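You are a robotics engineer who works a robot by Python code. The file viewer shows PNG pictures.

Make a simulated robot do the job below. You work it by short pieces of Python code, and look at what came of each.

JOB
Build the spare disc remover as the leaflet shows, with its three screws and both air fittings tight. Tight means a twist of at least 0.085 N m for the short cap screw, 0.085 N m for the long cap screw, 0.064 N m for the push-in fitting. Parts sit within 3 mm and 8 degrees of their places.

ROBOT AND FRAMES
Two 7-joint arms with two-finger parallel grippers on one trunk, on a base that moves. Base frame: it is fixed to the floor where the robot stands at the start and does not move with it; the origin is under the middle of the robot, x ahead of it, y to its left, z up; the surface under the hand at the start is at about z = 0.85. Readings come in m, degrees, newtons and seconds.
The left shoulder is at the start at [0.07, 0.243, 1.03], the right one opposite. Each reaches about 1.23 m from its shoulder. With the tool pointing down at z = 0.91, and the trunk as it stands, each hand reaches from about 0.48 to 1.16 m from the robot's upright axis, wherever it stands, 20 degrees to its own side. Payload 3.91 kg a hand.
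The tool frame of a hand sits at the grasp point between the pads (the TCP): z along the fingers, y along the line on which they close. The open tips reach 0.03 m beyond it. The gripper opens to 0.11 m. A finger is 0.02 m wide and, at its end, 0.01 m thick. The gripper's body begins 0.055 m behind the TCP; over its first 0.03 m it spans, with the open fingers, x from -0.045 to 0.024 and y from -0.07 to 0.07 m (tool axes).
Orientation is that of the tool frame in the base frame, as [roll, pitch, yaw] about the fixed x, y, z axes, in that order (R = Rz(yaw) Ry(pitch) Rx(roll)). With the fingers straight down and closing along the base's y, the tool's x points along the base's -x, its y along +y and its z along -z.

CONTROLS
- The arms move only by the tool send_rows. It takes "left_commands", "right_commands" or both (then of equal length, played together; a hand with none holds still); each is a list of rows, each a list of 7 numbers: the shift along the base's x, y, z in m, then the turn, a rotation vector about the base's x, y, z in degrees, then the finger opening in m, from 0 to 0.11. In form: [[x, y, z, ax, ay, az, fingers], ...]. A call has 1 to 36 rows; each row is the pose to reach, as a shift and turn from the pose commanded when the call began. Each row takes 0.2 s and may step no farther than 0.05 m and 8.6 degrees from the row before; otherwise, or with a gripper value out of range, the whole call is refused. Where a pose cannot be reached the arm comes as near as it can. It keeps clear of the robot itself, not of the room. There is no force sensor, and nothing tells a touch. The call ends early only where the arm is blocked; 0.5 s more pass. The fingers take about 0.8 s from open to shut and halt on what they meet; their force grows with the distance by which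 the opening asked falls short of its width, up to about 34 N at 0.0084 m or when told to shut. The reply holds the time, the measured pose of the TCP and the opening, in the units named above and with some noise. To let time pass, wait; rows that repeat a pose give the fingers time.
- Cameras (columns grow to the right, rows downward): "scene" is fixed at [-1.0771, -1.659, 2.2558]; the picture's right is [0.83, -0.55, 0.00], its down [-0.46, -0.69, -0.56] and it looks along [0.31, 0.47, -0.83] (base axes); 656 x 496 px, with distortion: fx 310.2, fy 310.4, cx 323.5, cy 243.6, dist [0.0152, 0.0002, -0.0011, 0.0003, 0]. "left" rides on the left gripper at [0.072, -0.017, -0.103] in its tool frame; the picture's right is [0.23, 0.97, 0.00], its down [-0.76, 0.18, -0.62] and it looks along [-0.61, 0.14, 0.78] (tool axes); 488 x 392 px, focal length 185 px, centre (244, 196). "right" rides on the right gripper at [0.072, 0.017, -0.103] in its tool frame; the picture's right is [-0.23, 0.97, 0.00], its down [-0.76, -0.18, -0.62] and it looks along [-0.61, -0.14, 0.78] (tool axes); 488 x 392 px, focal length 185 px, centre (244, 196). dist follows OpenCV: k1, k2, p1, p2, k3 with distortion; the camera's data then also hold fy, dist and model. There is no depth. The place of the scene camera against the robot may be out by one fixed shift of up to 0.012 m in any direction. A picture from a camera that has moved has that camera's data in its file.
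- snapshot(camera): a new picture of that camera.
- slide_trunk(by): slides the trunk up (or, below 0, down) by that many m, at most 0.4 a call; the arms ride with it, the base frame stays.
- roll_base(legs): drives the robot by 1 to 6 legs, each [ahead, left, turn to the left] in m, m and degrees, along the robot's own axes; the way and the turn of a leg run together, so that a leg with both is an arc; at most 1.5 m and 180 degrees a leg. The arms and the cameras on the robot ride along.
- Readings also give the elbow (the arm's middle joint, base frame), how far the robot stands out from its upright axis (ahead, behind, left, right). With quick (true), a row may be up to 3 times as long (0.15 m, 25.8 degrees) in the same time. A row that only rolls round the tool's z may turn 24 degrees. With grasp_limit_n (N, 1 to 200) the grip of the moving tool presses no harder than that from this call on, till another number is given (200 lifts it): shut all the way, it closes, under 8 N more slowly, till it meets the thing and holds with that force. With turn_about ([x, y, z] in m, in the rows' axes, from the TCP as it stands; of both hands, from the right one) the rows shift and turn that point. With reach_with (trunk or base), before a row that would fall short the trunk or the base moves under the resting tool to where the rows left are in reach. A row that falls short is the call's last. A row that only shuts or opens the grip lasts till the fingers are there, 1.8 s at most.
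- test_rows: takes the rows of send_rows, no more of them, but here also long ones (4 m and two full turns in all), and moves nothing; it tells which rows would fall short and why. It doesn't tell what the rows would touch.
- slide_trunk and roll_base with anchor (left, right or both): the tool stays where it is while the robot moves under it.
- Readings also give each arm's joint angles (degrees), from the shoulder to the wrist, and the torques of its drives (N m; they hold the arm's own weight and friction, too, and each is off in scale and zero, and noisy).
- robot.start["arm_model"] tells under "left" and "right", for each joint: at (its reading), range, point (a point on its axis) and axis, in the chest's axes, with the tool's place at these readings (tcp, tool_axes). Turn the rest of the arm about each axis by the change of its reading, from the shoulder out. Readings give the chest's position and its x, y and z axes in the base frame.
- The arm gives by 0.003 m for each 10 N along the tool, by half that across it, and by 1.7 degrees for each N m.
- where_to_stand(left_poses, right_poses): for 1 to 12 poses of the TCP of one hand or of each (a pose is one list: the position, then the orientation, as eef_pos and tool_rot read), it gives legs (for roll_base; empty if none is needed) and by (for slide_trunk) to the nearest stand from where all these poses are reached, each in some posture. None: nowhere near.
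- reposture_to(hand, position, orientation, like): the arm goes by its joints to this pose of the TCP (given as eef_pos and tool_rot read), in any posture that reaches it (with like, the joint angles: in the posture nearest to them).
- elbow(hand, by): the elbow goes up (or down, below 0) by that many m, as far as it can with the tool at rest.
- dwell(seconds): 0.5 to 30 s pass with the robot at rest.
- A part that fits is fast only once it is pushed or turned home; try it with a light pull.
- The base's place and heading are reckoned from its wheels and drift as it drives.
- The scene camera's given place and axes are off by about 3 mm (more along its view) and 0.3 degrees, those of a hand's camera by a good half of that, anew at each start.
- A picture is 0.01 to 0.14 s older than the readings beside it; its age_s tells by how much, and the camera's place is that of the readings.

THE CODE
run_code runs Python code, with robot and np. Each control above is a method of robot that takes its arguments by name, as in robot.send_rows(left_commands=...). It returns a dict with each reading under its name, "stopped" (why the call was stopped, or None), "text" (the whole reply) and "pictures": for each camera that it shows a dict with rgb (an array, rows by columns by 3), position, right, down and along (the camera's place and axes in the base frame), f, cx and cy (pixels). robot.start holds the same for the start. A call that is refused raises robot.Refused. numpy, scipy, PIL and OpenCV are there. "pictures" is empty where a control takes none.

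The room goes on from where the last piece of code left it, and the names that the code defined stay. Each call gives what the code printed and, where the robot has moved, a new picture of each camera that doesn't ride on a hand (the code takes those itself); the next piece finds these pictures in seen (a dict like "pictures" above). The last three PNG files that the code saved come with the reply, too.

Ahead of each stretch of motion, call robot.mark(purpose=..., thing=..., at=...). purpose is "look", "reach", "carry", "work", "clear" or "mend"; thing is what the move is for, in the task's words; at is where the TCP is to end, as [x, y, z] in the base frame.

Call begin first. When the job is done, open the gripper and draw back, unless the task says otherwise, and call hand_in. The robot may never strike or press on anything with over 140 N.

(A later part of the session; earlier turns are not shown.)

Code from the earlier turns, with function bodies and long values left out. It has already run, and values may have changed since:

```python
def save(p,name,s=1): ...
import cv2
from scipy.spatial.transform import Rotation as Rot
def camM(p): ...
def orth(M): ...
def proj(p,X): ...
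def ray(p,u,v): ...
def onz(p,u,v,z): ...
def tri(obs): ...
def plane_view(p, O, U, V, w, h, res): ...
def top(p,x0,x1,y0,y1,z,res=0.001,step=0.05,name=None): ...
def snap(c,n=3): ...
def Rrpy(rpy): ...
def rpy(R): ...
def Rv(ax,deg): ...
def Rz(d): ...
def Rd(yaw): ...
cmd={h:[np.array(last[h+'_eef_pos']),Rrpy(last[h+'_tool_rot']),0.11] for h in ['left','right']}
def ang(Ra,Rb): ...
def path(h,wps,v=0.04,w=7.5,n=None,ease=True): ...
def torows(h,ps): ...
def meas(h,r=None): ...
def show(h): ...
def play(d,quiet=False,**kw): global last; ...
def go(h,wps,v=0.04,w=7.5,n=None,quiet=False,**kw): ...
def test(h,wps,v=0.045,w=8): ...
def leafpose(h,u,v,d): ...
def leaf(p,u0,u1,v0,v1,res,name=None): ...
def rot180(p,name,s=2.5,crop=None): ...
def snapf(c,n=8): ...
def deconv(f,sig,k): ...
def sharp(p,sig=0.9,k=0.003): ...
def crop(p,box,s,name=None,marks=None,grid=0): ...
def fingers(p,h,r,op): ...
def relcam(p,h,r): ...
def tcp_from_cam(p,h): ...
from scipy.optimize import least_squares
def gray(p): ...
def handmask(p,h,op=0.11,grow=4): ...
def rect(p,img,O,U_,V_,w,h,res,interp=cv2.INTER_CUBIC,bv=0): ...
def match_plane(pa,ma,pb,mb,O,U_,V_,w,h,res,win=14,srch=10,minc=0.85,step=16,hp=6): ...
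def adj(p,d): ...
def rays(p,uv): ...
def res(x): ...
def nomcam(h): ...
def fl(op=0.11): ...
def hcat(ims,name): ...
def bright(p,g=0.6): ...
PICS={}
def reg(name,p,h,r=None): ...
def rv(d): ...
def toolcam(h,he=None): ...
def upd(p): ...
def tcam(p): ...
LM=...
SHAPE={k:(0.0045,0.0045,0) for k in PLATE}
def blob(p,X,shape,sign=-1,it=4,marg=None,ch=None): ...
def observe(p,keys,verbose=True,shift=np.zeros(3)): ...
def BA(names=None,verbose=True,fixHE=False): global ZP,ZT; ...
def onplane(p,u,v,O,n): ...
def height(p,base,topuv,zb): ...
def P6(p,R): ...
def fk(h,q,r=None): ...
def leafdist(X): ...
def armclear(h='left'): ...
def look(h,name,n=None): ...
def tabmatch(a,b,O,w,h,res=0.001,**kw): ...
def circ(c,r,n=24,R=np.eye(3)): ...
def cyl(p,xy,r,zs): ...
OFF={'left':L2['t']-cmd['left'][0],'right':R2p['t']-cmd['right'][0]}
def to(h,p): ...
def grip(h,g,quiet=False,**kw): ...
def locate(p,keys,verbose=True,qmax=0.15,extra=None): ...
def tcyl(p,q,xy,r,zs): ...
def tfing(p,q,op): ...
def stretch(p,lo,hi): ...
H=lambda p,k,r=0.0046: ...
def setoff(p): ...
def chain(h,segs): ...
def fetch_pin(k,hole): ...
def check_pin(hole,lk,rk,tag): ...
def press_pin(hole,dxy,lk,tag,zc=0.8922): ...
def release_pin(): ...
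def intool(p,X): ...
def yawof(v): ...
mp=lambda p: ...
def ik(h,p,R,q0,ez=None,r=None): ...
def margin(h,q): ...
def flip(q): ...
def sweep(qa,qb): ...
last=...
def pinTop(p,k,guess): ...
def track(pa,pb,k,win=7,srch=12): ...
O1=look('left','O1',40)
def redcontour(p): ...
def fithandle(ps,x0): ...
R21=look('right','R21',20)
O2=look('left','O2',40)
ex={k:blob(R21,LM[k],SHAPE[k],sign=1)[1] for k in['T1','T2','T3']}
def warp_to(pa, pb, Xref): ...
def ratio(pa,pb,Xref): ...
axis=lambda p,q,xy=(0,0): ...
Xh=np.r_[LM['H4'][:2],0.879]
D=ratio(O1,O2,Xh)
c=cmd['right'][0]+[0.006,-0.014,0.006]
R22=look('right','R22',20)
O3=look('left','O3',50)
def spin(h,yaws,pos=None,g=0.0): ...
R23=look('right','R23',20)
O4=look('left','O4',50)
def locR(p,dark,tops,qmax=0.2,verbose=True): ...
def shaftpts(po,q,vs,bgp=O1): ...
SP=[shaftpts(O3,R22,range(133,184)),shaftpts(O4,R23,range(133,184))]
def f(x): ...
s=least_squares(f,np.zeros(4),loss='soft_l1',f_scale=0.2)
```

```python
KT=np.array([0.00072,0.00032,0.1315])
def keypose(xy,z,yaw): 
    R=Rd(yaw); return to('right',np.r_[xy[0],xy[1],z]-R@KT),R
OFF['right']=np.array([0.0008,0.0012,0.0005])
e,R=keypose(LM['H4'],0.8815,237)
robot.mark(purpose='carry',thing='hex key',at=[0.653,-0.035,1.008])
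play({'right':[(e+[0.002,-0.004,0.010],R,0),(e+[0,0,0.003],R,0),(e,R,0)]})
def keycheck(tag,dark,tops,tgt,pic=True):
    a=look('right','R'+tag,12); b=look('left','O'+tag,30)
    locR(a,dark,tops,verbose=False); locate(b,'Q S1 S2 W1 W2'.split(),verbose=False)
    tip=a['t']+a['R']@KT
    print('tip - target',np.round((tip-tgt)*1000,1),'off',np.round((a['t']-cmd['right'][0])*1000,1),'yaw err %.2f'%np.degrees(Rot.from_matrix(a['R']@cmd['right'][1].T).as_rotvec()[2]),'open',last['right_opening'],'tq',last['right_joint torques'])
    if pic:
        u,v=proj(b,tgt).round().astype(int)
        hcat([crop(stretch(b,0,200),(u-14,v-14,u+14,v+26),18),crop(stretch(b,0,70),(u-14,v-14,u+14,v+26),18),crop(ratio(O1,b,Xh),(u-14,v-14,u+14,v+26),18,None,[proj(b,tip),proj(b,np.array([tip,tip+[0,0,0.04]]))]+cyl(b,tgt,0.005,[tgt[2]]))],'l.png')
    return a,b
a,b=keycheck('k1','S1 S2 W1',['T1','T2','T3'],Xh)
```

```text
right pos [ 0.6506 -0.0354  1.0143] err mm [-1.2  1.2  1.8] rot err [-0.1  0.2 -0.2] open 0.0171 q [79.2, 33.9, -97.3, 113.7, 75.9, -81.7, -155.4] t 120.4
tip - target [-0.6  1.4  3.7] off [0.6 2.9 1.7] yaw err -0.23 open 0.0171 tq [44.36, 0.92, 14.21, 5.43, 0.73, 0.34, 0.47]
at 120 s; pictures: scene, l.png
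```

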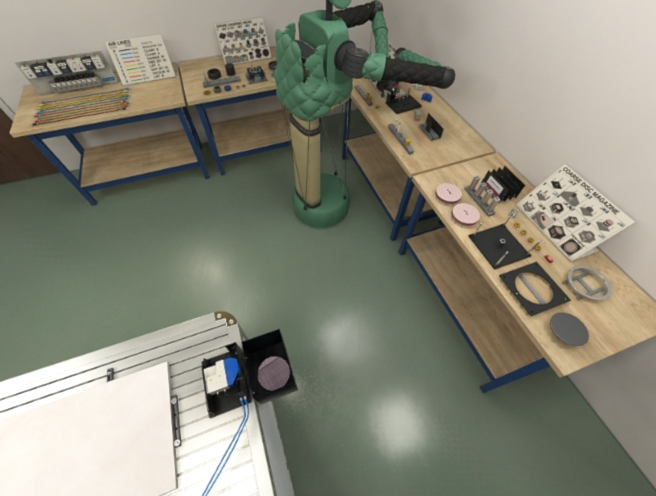

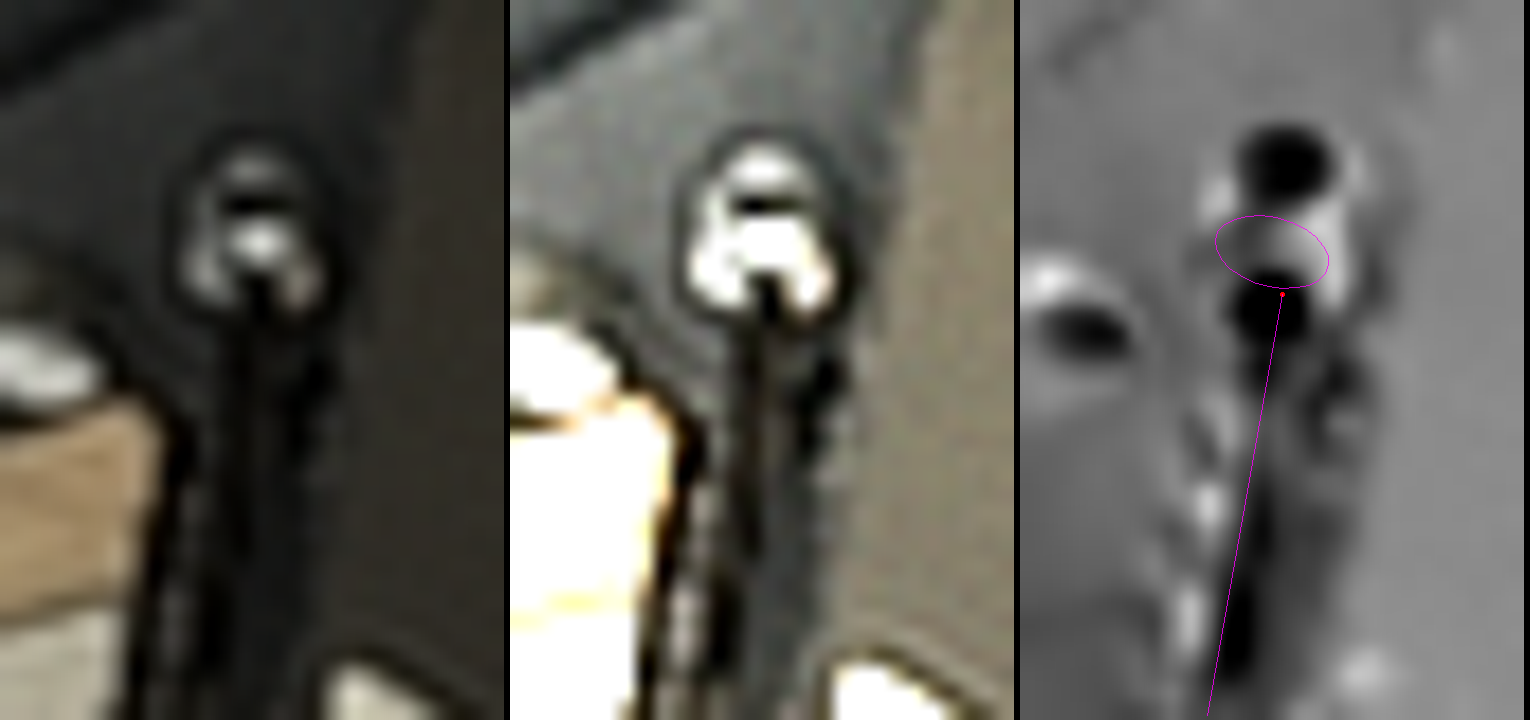

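```python
c=cmd['right'][0]+[0.0004,-0.0008,0]
robot.mark(purpose='work',thing='short cap screw',at=[0.653,-0.035,1.008])
play({'right':[(c-[0,0,0.002],R,0),(c-[0,0,0.0055],R,0)]},quiet=True)
a,b=keycheck('k2','S1 S2 W1',['T1','T2','T3'],Xh)
```

```text
tip - target [-0.2  0.2 -0.1] off [0.7 2.  3.4] yaw err -0.21 open 0.0171 tq [39.27, 0.59, 9.94, 5.13, 0.45, 0.01, 0.45]
code71:12: RuntimeWarning: divide by zero encountered in divide
  q=dict(pb); q['rgb']=np.repeat(np.clip(128+200*(g/(w*k)-1),0,255).astype(np.uint8)[...,None],3,2); return q
at 121 s; pictures: scene, l.png
```

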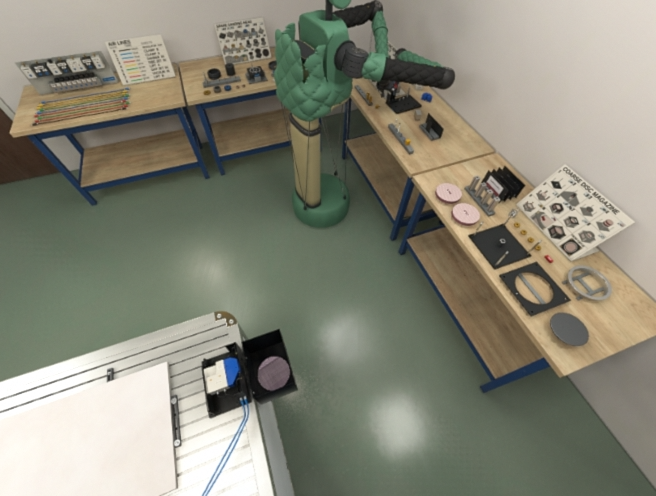

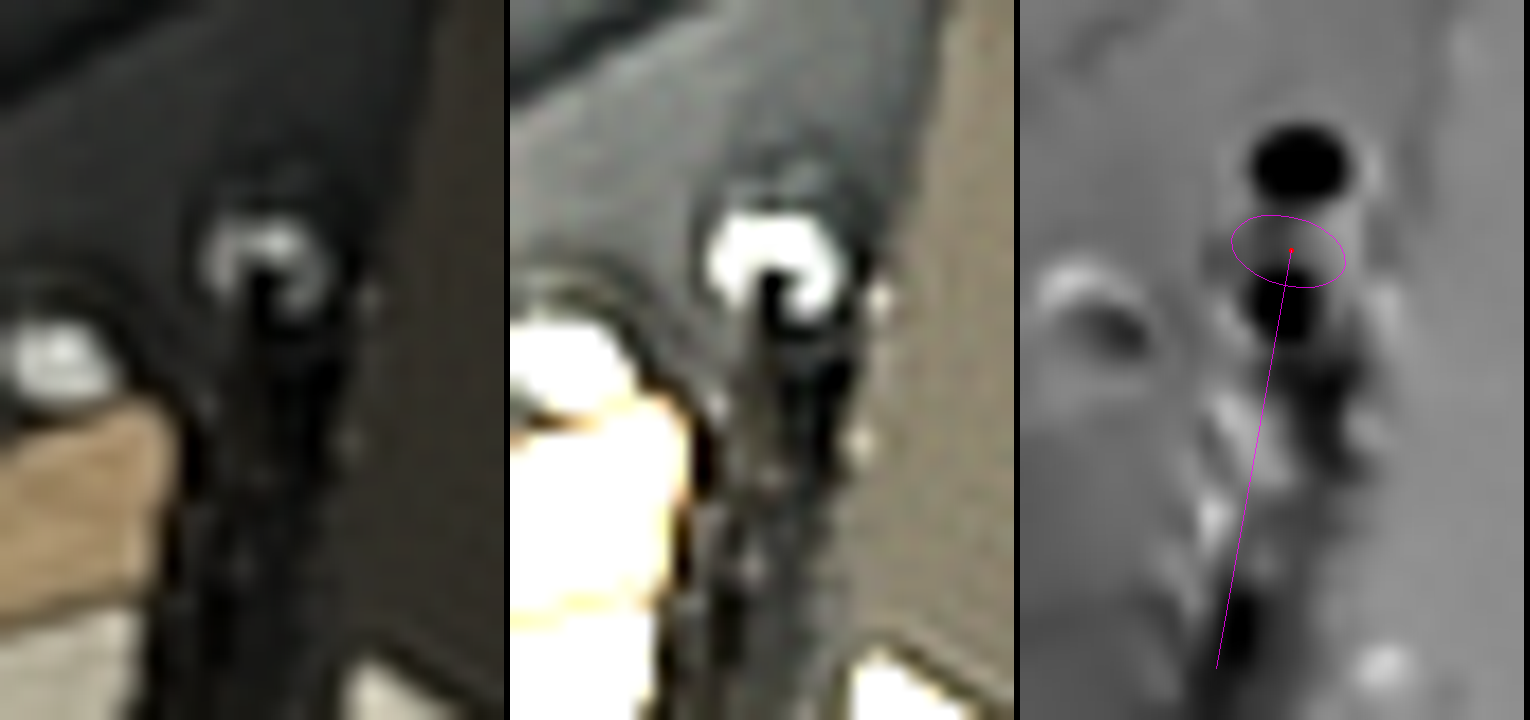

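```python
AX=np.array([0.0014,0.0002,0])
def turnrows(h,yaw0,yaw1,step,piv,dz=0.0,g=0.0):
    n=int(np.ceil(abs(yaw1-yaw0)/step-1e-6)); c=cmd[h][0]+Rd(yaw0)@piv
    return [(c-Rd(y)@piv+[0,0,dz*s],Rd(y),g) for s in np.arange(1,n+1)/n for y in [yaw0+(yaw1-yaw0)*s]]
PIV=KT+AX
try:
    play({'right':turnrows('right',237,165,12,PIV,-0.001)},quiet=True)
except robot.Refused as ex_: print('refused',ex_)
a,b=keycheck('k3','S2 W2',['T1','T2','T3'],Xh)
```

```text
tip - target [-0.   0.2 -0. ] off [1.7 0.8 4.5] yaw err 0.24 open 0.0171 tq [38.7, 0.73, 10.18, 4.27, 0.18, 0.52, 0.37]
at 123 s; pictures: scene, l.png
```

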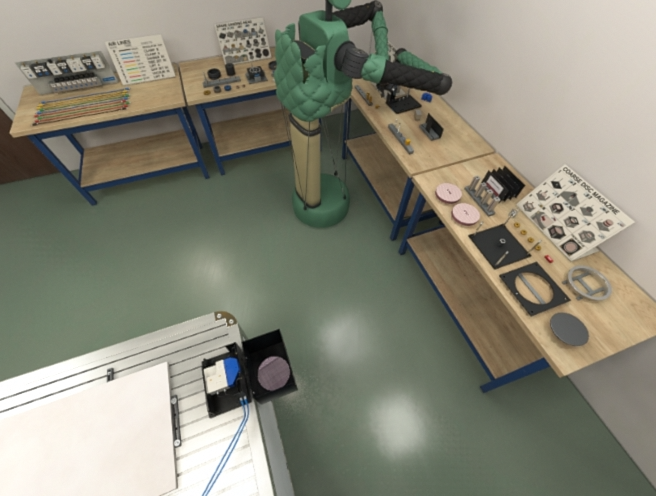

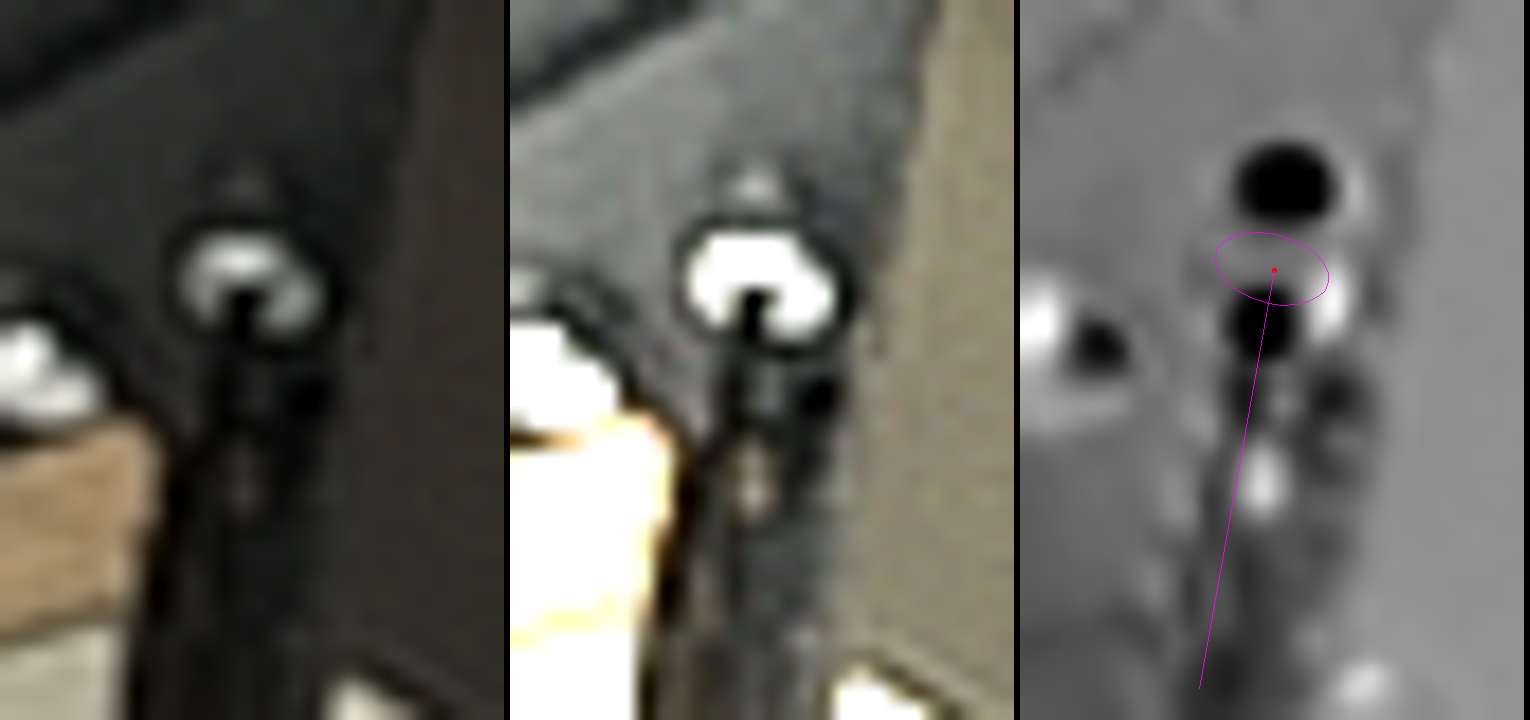

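```python
play({'right':turnrows('right',165,45,15,PIV,-0.0003)},quiet=True,grasp_limit_n=10)
a,b=keycheck('k4','S1 S2 W3',['T1','T2'],Xh)
rot180(bright(a),'r.png',3,(0,0,488,240))
```

```text
tip - target [ 0.3  1.  -2.2] off [-1.3  0.5  2.6] yaw err 0.23 open 0.0177 tq [39.07, 2.8, 10.04, 6.18, 0.68, 0.27, 0.55]
at 125 s; pictures: scene, l.png, r.png
```

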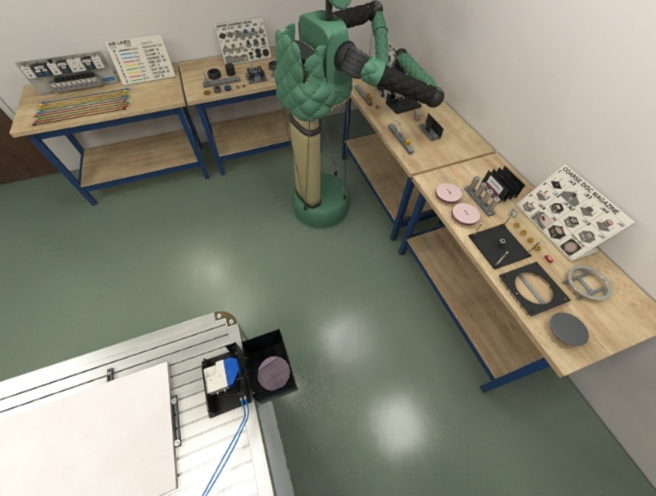

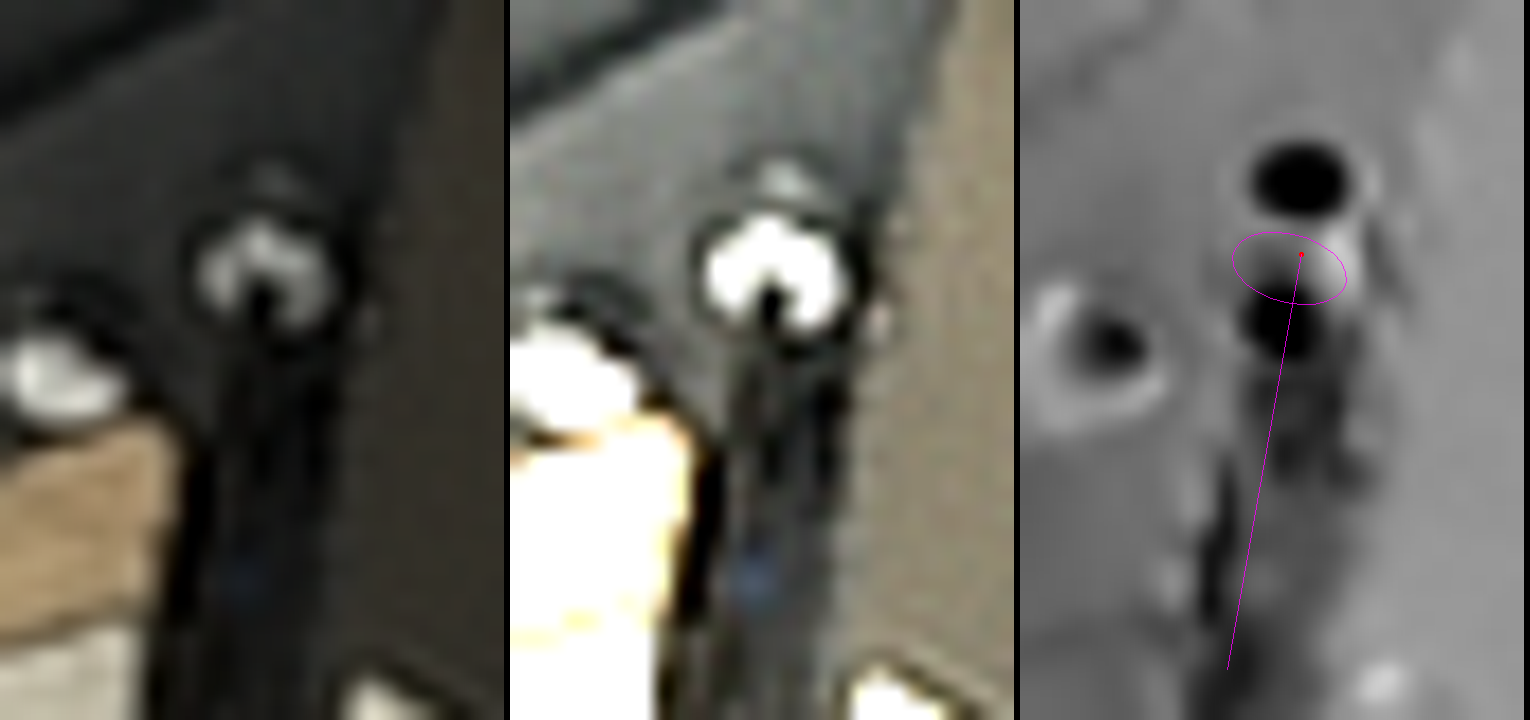

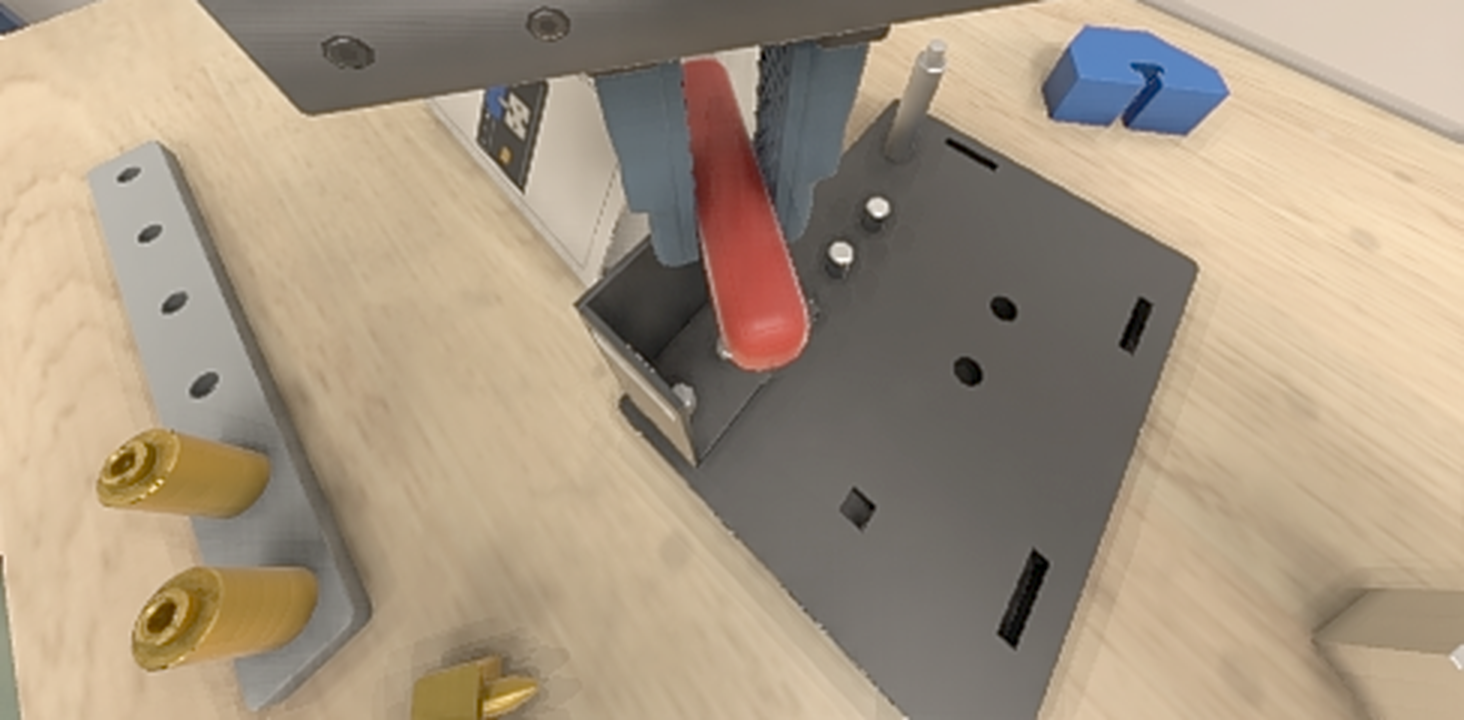

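```python
def handlepose(p):
    c=redcontour(p); c=c[(c[:,1]>110)&(c[:,1]<222)]
    L=c[(c[:,1]>130)&(c[:,1]<157)&(c[:,0]<236)]; Rr=c[(c[:,1]>125)&(c[:,1]<150)&(c[:,0]>238)]
    return np.round([np.polyval(np.polyfit(L[:,1],L[:,0],1),140),np.polyval(np.polyfit(Rr[:,1],Rr[:,0],1),140),c[:,1].min(),c[:,1].max()],2)
for n_ in ['R20','R23','Rk2','Rk3','Rk4']: print(n_,handlepose(PICS[n_]))
play({'right':turnrows('right',45,-85,16.5,PIV,-0.0012)},quiet=True); print(last['right_joint angles'])
a,b=keycheck('k5','S1 S2 W1 W2 Q',['T1','T2','T3'],Xh); print(handlepose(a))
rot180(bright(a),'r.png',3,(0,0,488,240))
```

```text
R20 [221.32 249.18 115.62 218.88]
R23 [219.1  248.8  116.12 218.62]
Rk2 [220.36 248.81 115.62 218.88]
Rk3 [219.1  250.08 114.38 219.12]
Rk4 [219.94 251.26 115.38 219.88]
[49.9, 29.8, -63.1, 113.2, 59.2, -105.8, 155.6]
tip - target [-0.3  0.7 -2.6] off [0.1 2.5 3.4] yaw err 0.11 open 0.0177 tq [37.0, 4.69, 8.31, 8.63, 0.4, 0.16, 0.36]
[220.03 248.49 116.12 221.12]
at 127 s; pictures: scene, l.png, r.png
```

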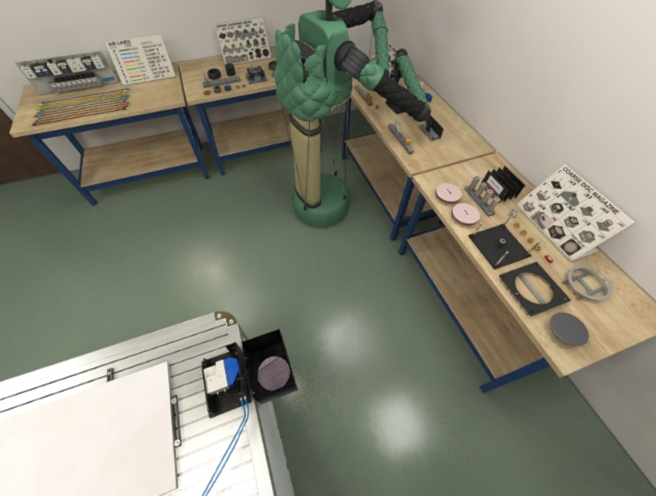

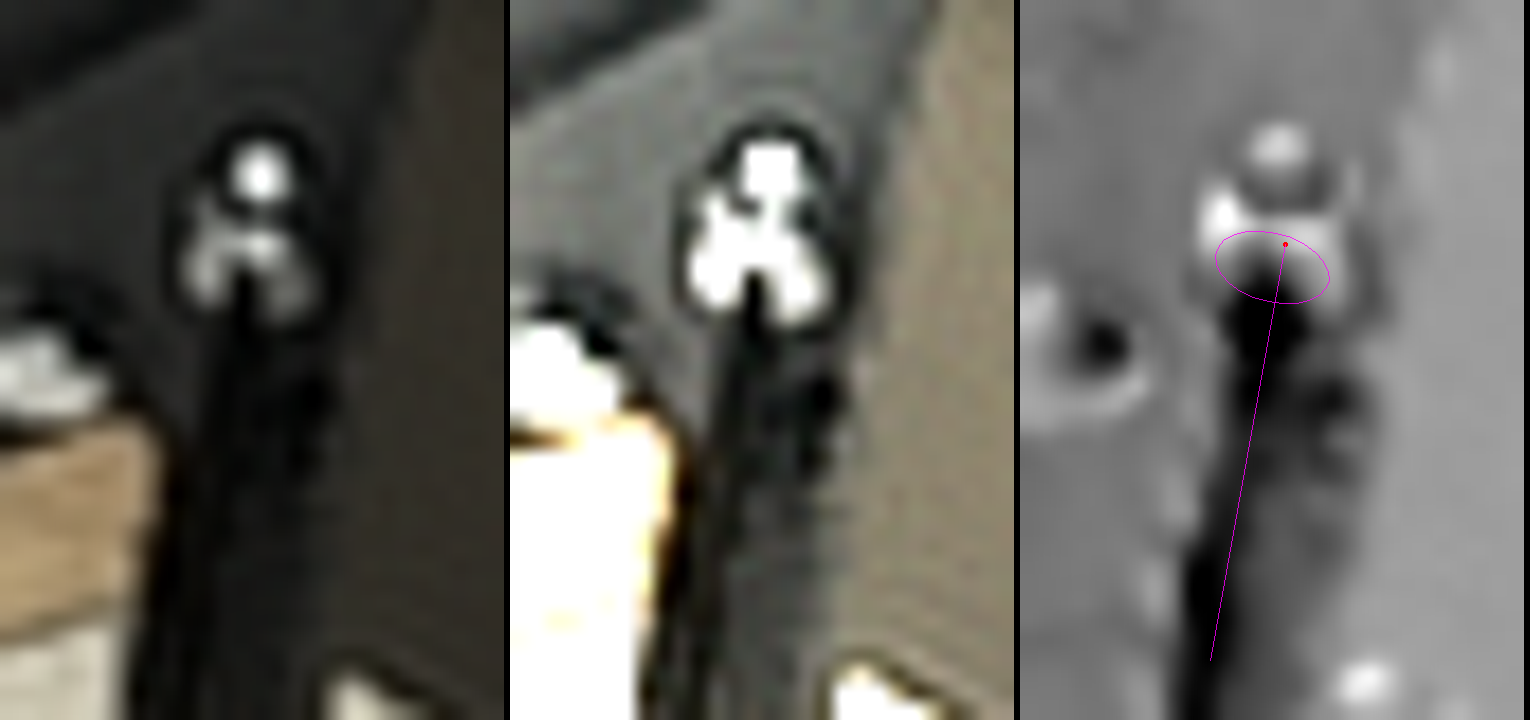

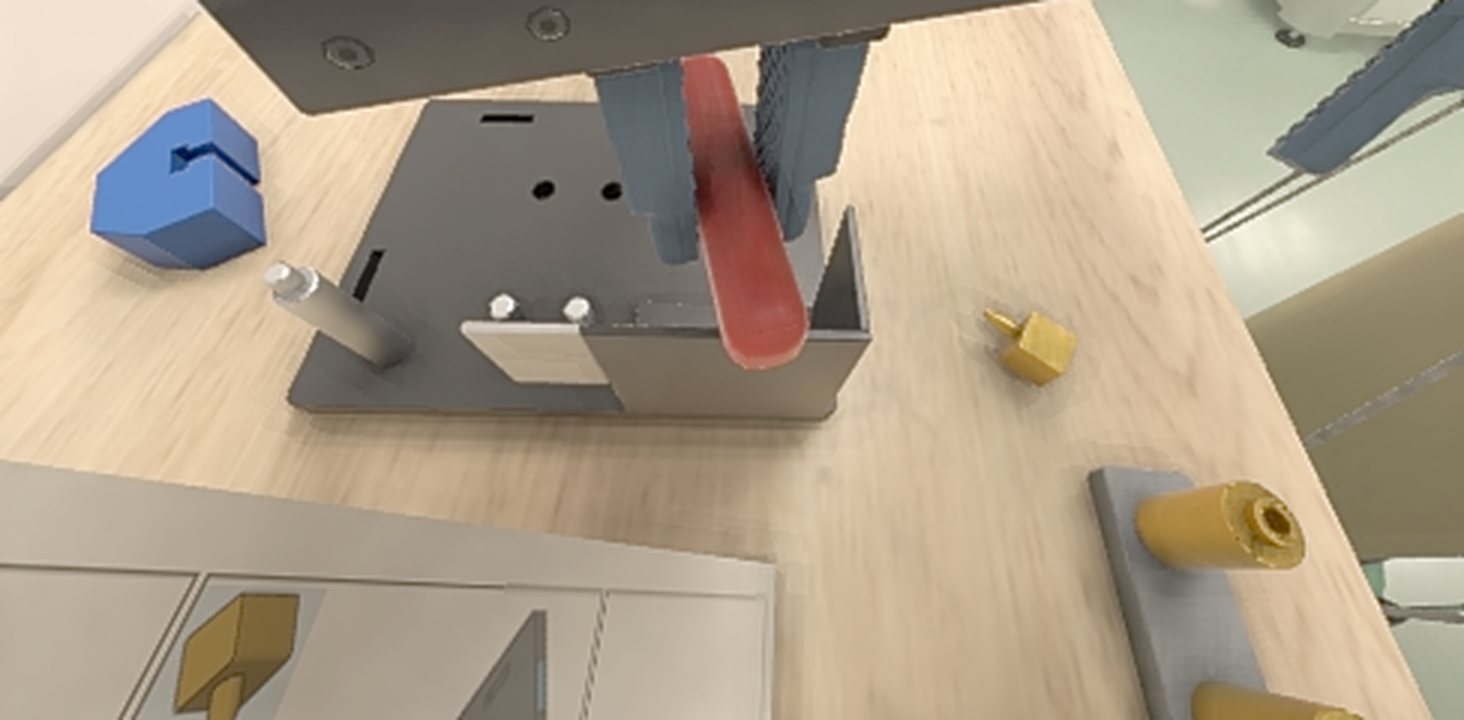

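```python
np.seterr(all='ignore')
k_=intool(a,np.r_[LM['H4'][:2],0.878]); KT=np.array([k_[0],k_[1],0.1297]); print(np.round(KT*1000,2)); PIV=KT+AX
zin=cmd['right'][0][2]
def rewind(h,y0,y1,piv,lift,zend):
    sv=list(cmd[h]); c=cmd[h][0]; ps=[(c+[0,0,lift*0.5],Rd(y0),0),(c+[0,0,lift],Rd(y0),0)]
    cmd[h]=list(ps[-1]); ps+=turnrows(h,y0,y1,23.5,piv); c=ps[-1][0]; ps+=[(np.r_[c[:2],zend],Rd(y1),0)]; cmd[h]=sv; return ps
play({'right':rewind('right',-85,218,PIV,0.009,zin+0.0065)},quiet=True,grasp_limit_n=200)
a,b=keycheck('k6','S1 S2 W1',['T1','T2','T3'],Xh); print(handlepose(a))
```

```text
[-1.000e-02  5.000e-01  1.297e+02]
tip - target [ 0.2 -0.5  1.7] off [ 0.8  1.3 -0.6] yaw err 0.02 open 0.0169 tq [46.78, 0.88, 14.79, 4.93, 0.45, 0.14, 0.26]
[220.08 248.55 115.12 221.88]
at 131 s; pictures: scene, l.png
```

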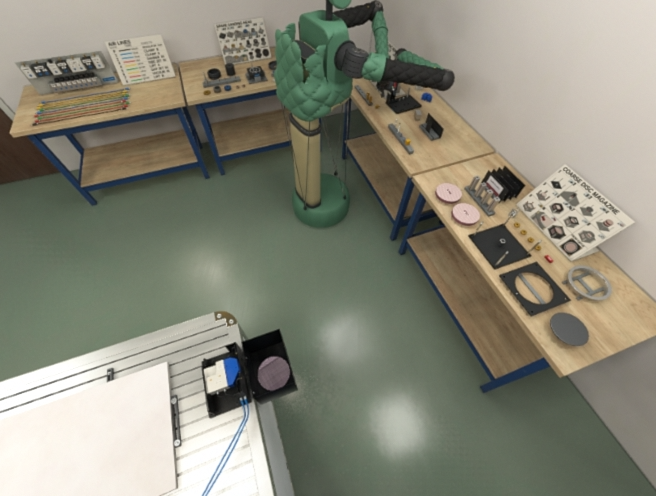

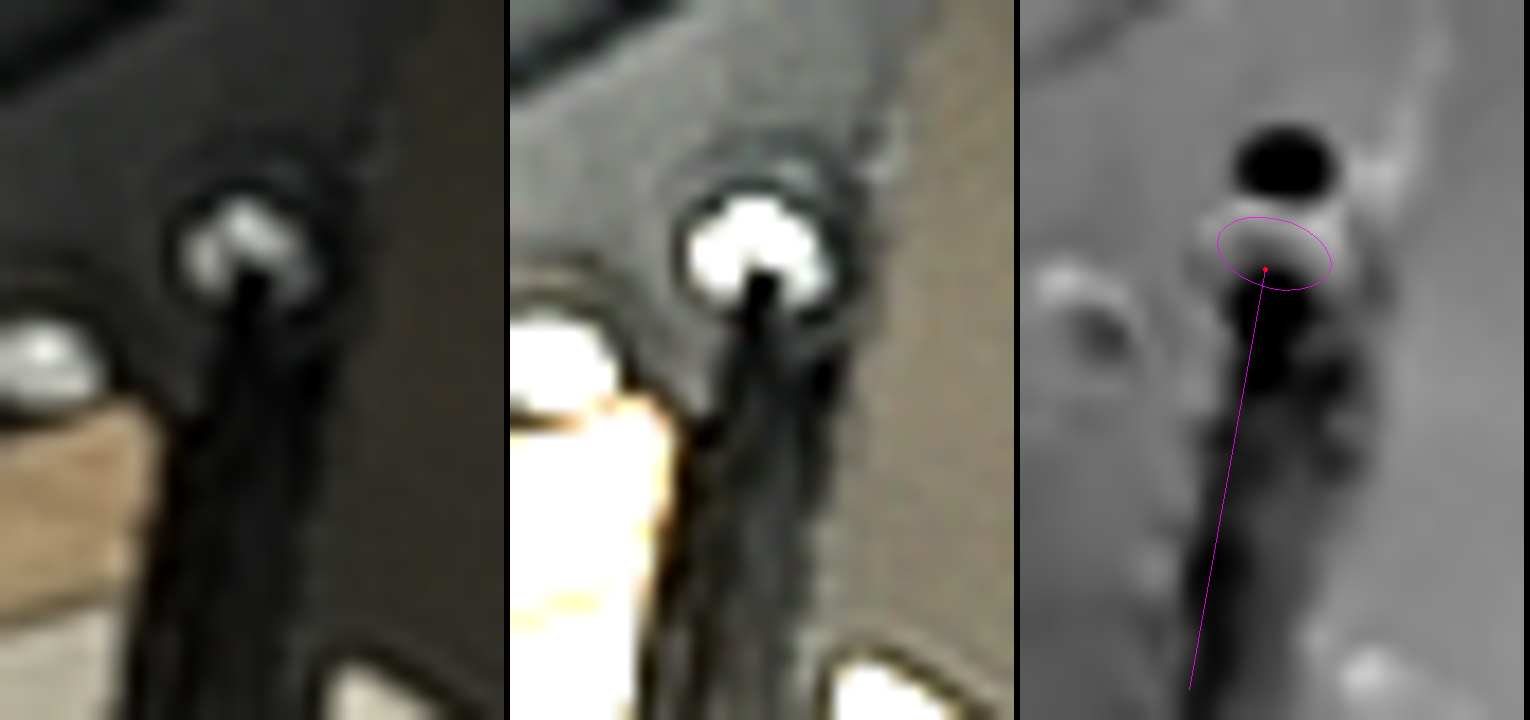

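```python
c=cmd['right'][0]+[0,0.0002,0]; R=Rd(218)
play({'right':[(c-[0,0,0.003],R,0),(c-[0,0,0.0050],R,0)]},quiet=True)
a,b=keycheck('k7','S1 S2 W1',['T1','T2','T3'],Xh); print(handlepose(a))
```

```text
tip - target [-0.2 -0.8 -1.5] off [0.9 1.3 1.2] yaw err -0.07 open 0.0169 tq [44.1, 1.42, 12.52, 4.47, 0.24, 0.47, 0.45]
[220.11 248.59 114.88 221.88]
at 131 s; pictures: scene, l.png
```

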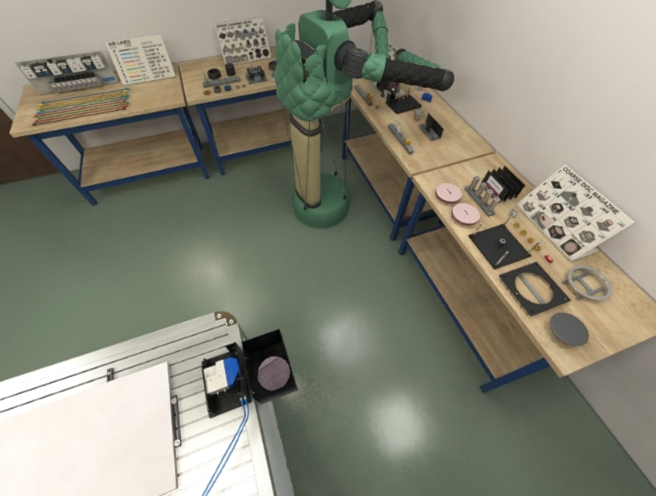

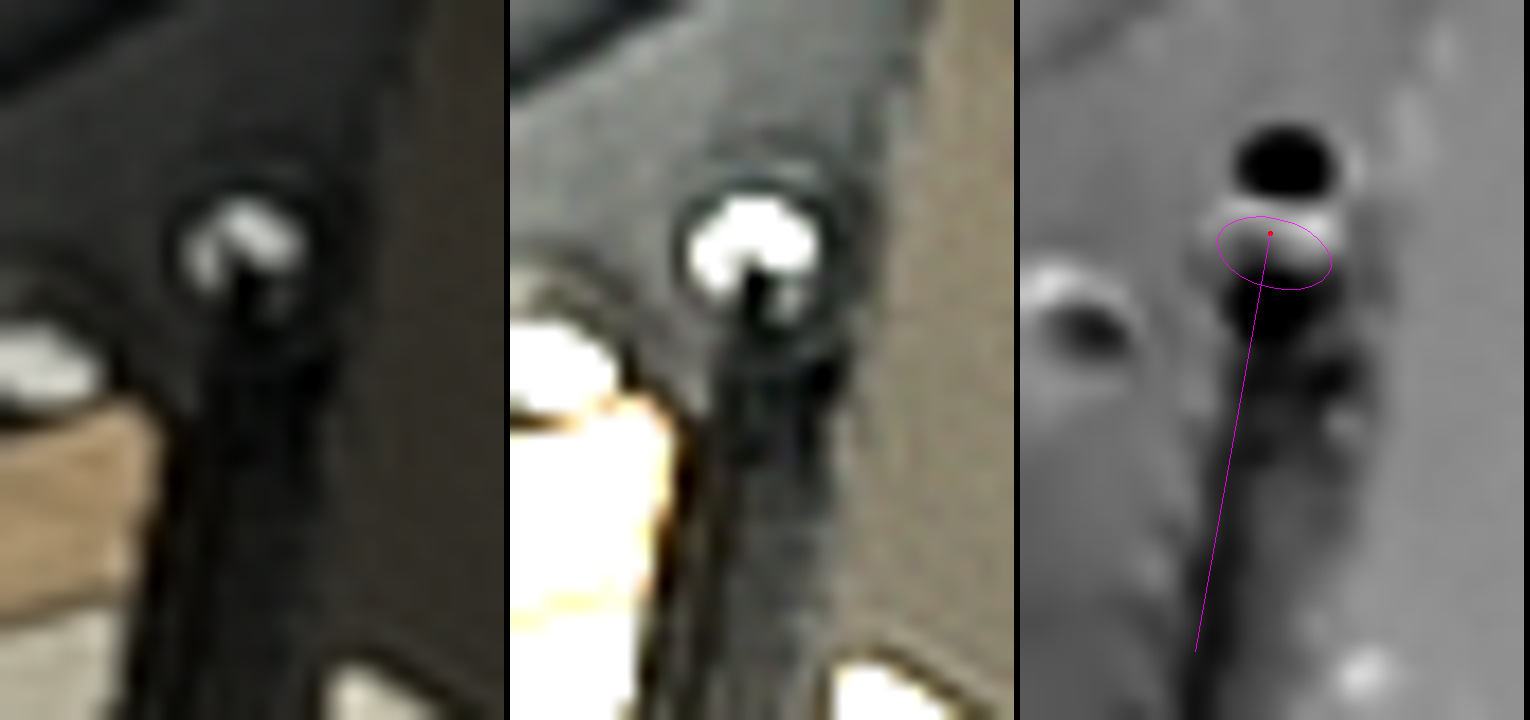

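```python
def yawerr(h): 
    p,R_=meas(h); return np.degrees(Rot.from_matrix(R_@cmd[h][1].T).as_rotvec()[2])
def drive(y0,y1,chunk,piv,pitch=0.001,lim=15,base=None,thr=0.0009):
    y=y0; first=True
    while y>y1+1e-6:
        yn=max(y-chunk,y1)
        play({'right':turnrows('right',y,yn,20,piv,-pitch*(y-yn)/360)},quiet=True,**({'grasp_limit_n':lim} if first else {})); first=False
        y=yn; op=last['right_opening']
        print('yaw %.0f open %.4f yawerr %.2f tq7 %.2f tq1 %.1f dz %.1f'%(y,op,yawerr('right'),last['right_joint torques'][6],last['right_joint torques'][0],(last['right_eef_pos'][2]-cmd['right'][0][2])*1000))
        if op>base+thr: print('prying'); break
    return y
yk=drive(218,-92,39,PIV,base=0.0176)
a,b=keycheck('k8','S1 S2 W1 W2',['T1','T2','T3'],Xh); print(handlepose(a))
crop(a,(190,100,300,230),7,'r.png')
```

```text
yaw 179 open 0.0176 yawerr 0.10 tq7 0.56 tq1 43.4 dz 1.0
yaw 140 open 0.0176 yawerr 0.00 tq7 0.39 tq1 42.0 dz 1.0
yaw 101 open 0.0176 yawerr 0.10 tq7 0.38 tq1 41.8 dz 1.0
yaw 62 open 0.0176 yawerr 0.10 tq7 0.30 tq1 43.0 dz 1.0
yaw 23 open 0.0176 yawerr -0.10 tq7 0.49 tq1 41.2 dz 1.3
yaw -16 open 0.0176 yawerr -0.20 tq7 0.29 tq1 42.4 dz 1.3
yaw -55 open 0.0176 yawerr -0.10 tq7 0.38 tq1 39.5 dz 1.9
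yaw -92 open 0.0176 yawerr -0.20 tq7 0.50 tq1 38.2 dz 1.7
tip - target [ 0.5 -1.8 -2.9] off [0.6 1.1 0.7] yaw err -0.05 open 0.0176 tq [38.16, 4.56, 10.5, 8.29, 0.5, 0.2, 0.5]
[220.05 248.45 116.12 221.88]
at 138 s; pictures: scene, l.png, r.png
```

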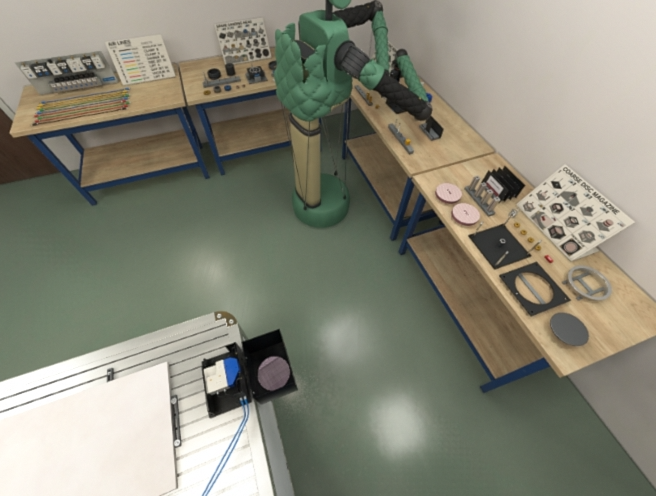

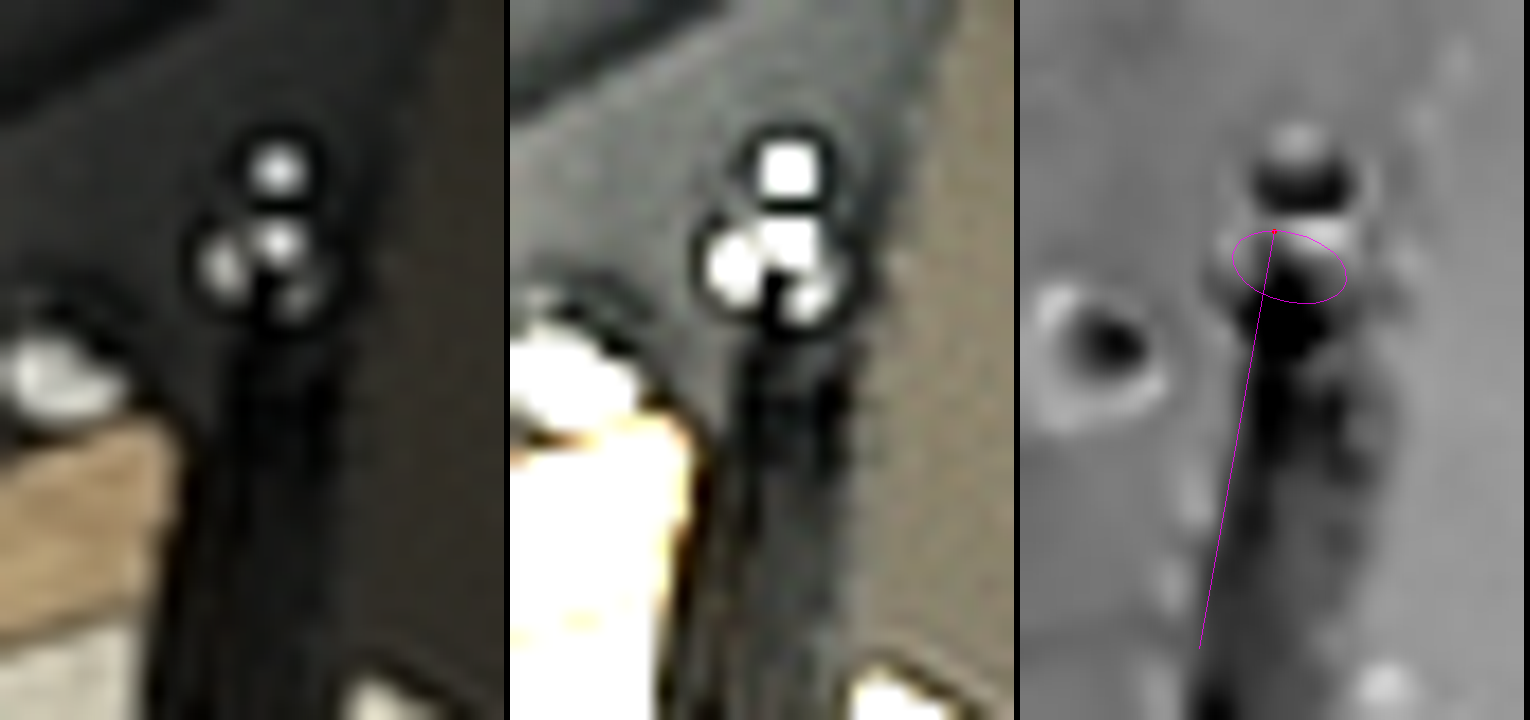

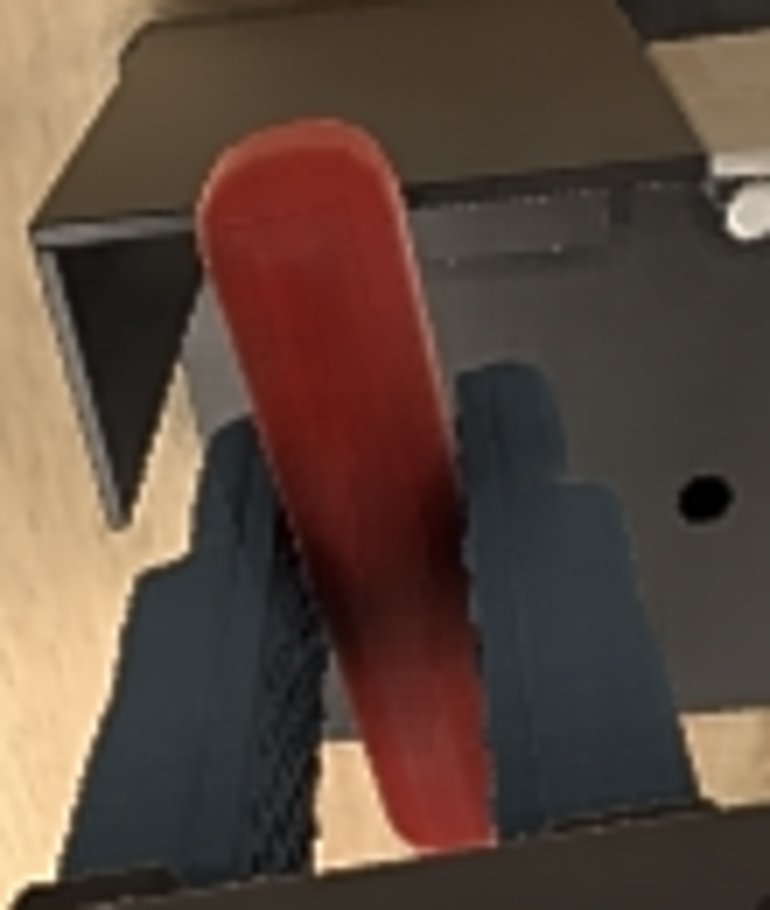

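```python
cin=cmd['right'][0]+Rd(-92)@PIV
robot.mark(purpose='look',thing='short cap screw',at=list(cmd['right'][0]+[0.006,-0.014,0.024]))
c=cmd['right'][0].copy(); sv=list(cmd['right'])
ps=[(c+[0,0,0.006],Rd(-92),0),(c+[0.001,-0.003,0.014],Rd(-92),0),(c+[0.006,-0.014,0.024],Rd(-92),0)]
cmd['right']=list(ps[-1]); ps+=turnrows('right',-92,81,23.5,np.zeros(3)); cmd['right']=sv
play({'right':ps},grasp_limit_n=200)
R24=look('right','R24',30); O5=look('left','O5',60)
locate(O5,'Q S1 S2 W1 W2'.split()); locR(R24,'S1 S2 W3',['T1','T2'])
u,v=proj(R24,Xh).round().astype(int)
hcat([crop(stretch(R24,0,200),(u-14,v-14,u+14,v+14),22,None,cyl(R24,Xh,0.005,[0.876,0.879])),crop(stretch(R24,0,200),(u-14,v-14,u+14,v+14),22)],'r.png')
ims=[]
for p in (O1,O4,O5):
    u,v=proj(p,Xh).round().astype(int); ims.append(crop(stretch(p,0,220),(u-10,v-12,u+10,v+12),24,None,cyl(p,Xh,0.005,[0.879])+cyl(p,Xh,0.003,[0.870])))
hcat(ims,'l.png'); crop(O5,(195,110,250,215),10,'a.png')
```

```text
right pos [ 0.6584 -0.052   1.0291] err mm [-0.9 -0.2 -0. ] rot err [ 0.3  0.1 -0.2] open 0.0171 q [68.7, 35.7, -83.0, 114.0, 71.6, -91.5, -4.1] t 140.5
O5 d [-1.61 -0.77 -0.21 -0.04  0.04  0.01] t [ 520.7  -86.  1020.4] {'Q': 0.06, 'S1': 0.09, 'S2': 0.07, 'W1': 0.06, 'W2': 0.12}
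R24 d [ 0.66 -0.09  0.42 -0.01 -0.04  0.11] t [ 660.1  -52.5 1029.2] {'S1': 0.05, 'S2': 0.08, 'W3': 0.16, 'T1': 0.21, 'T2': 0.22}
at 140 s; pictures: scene, r.png, l.png, a.png
```

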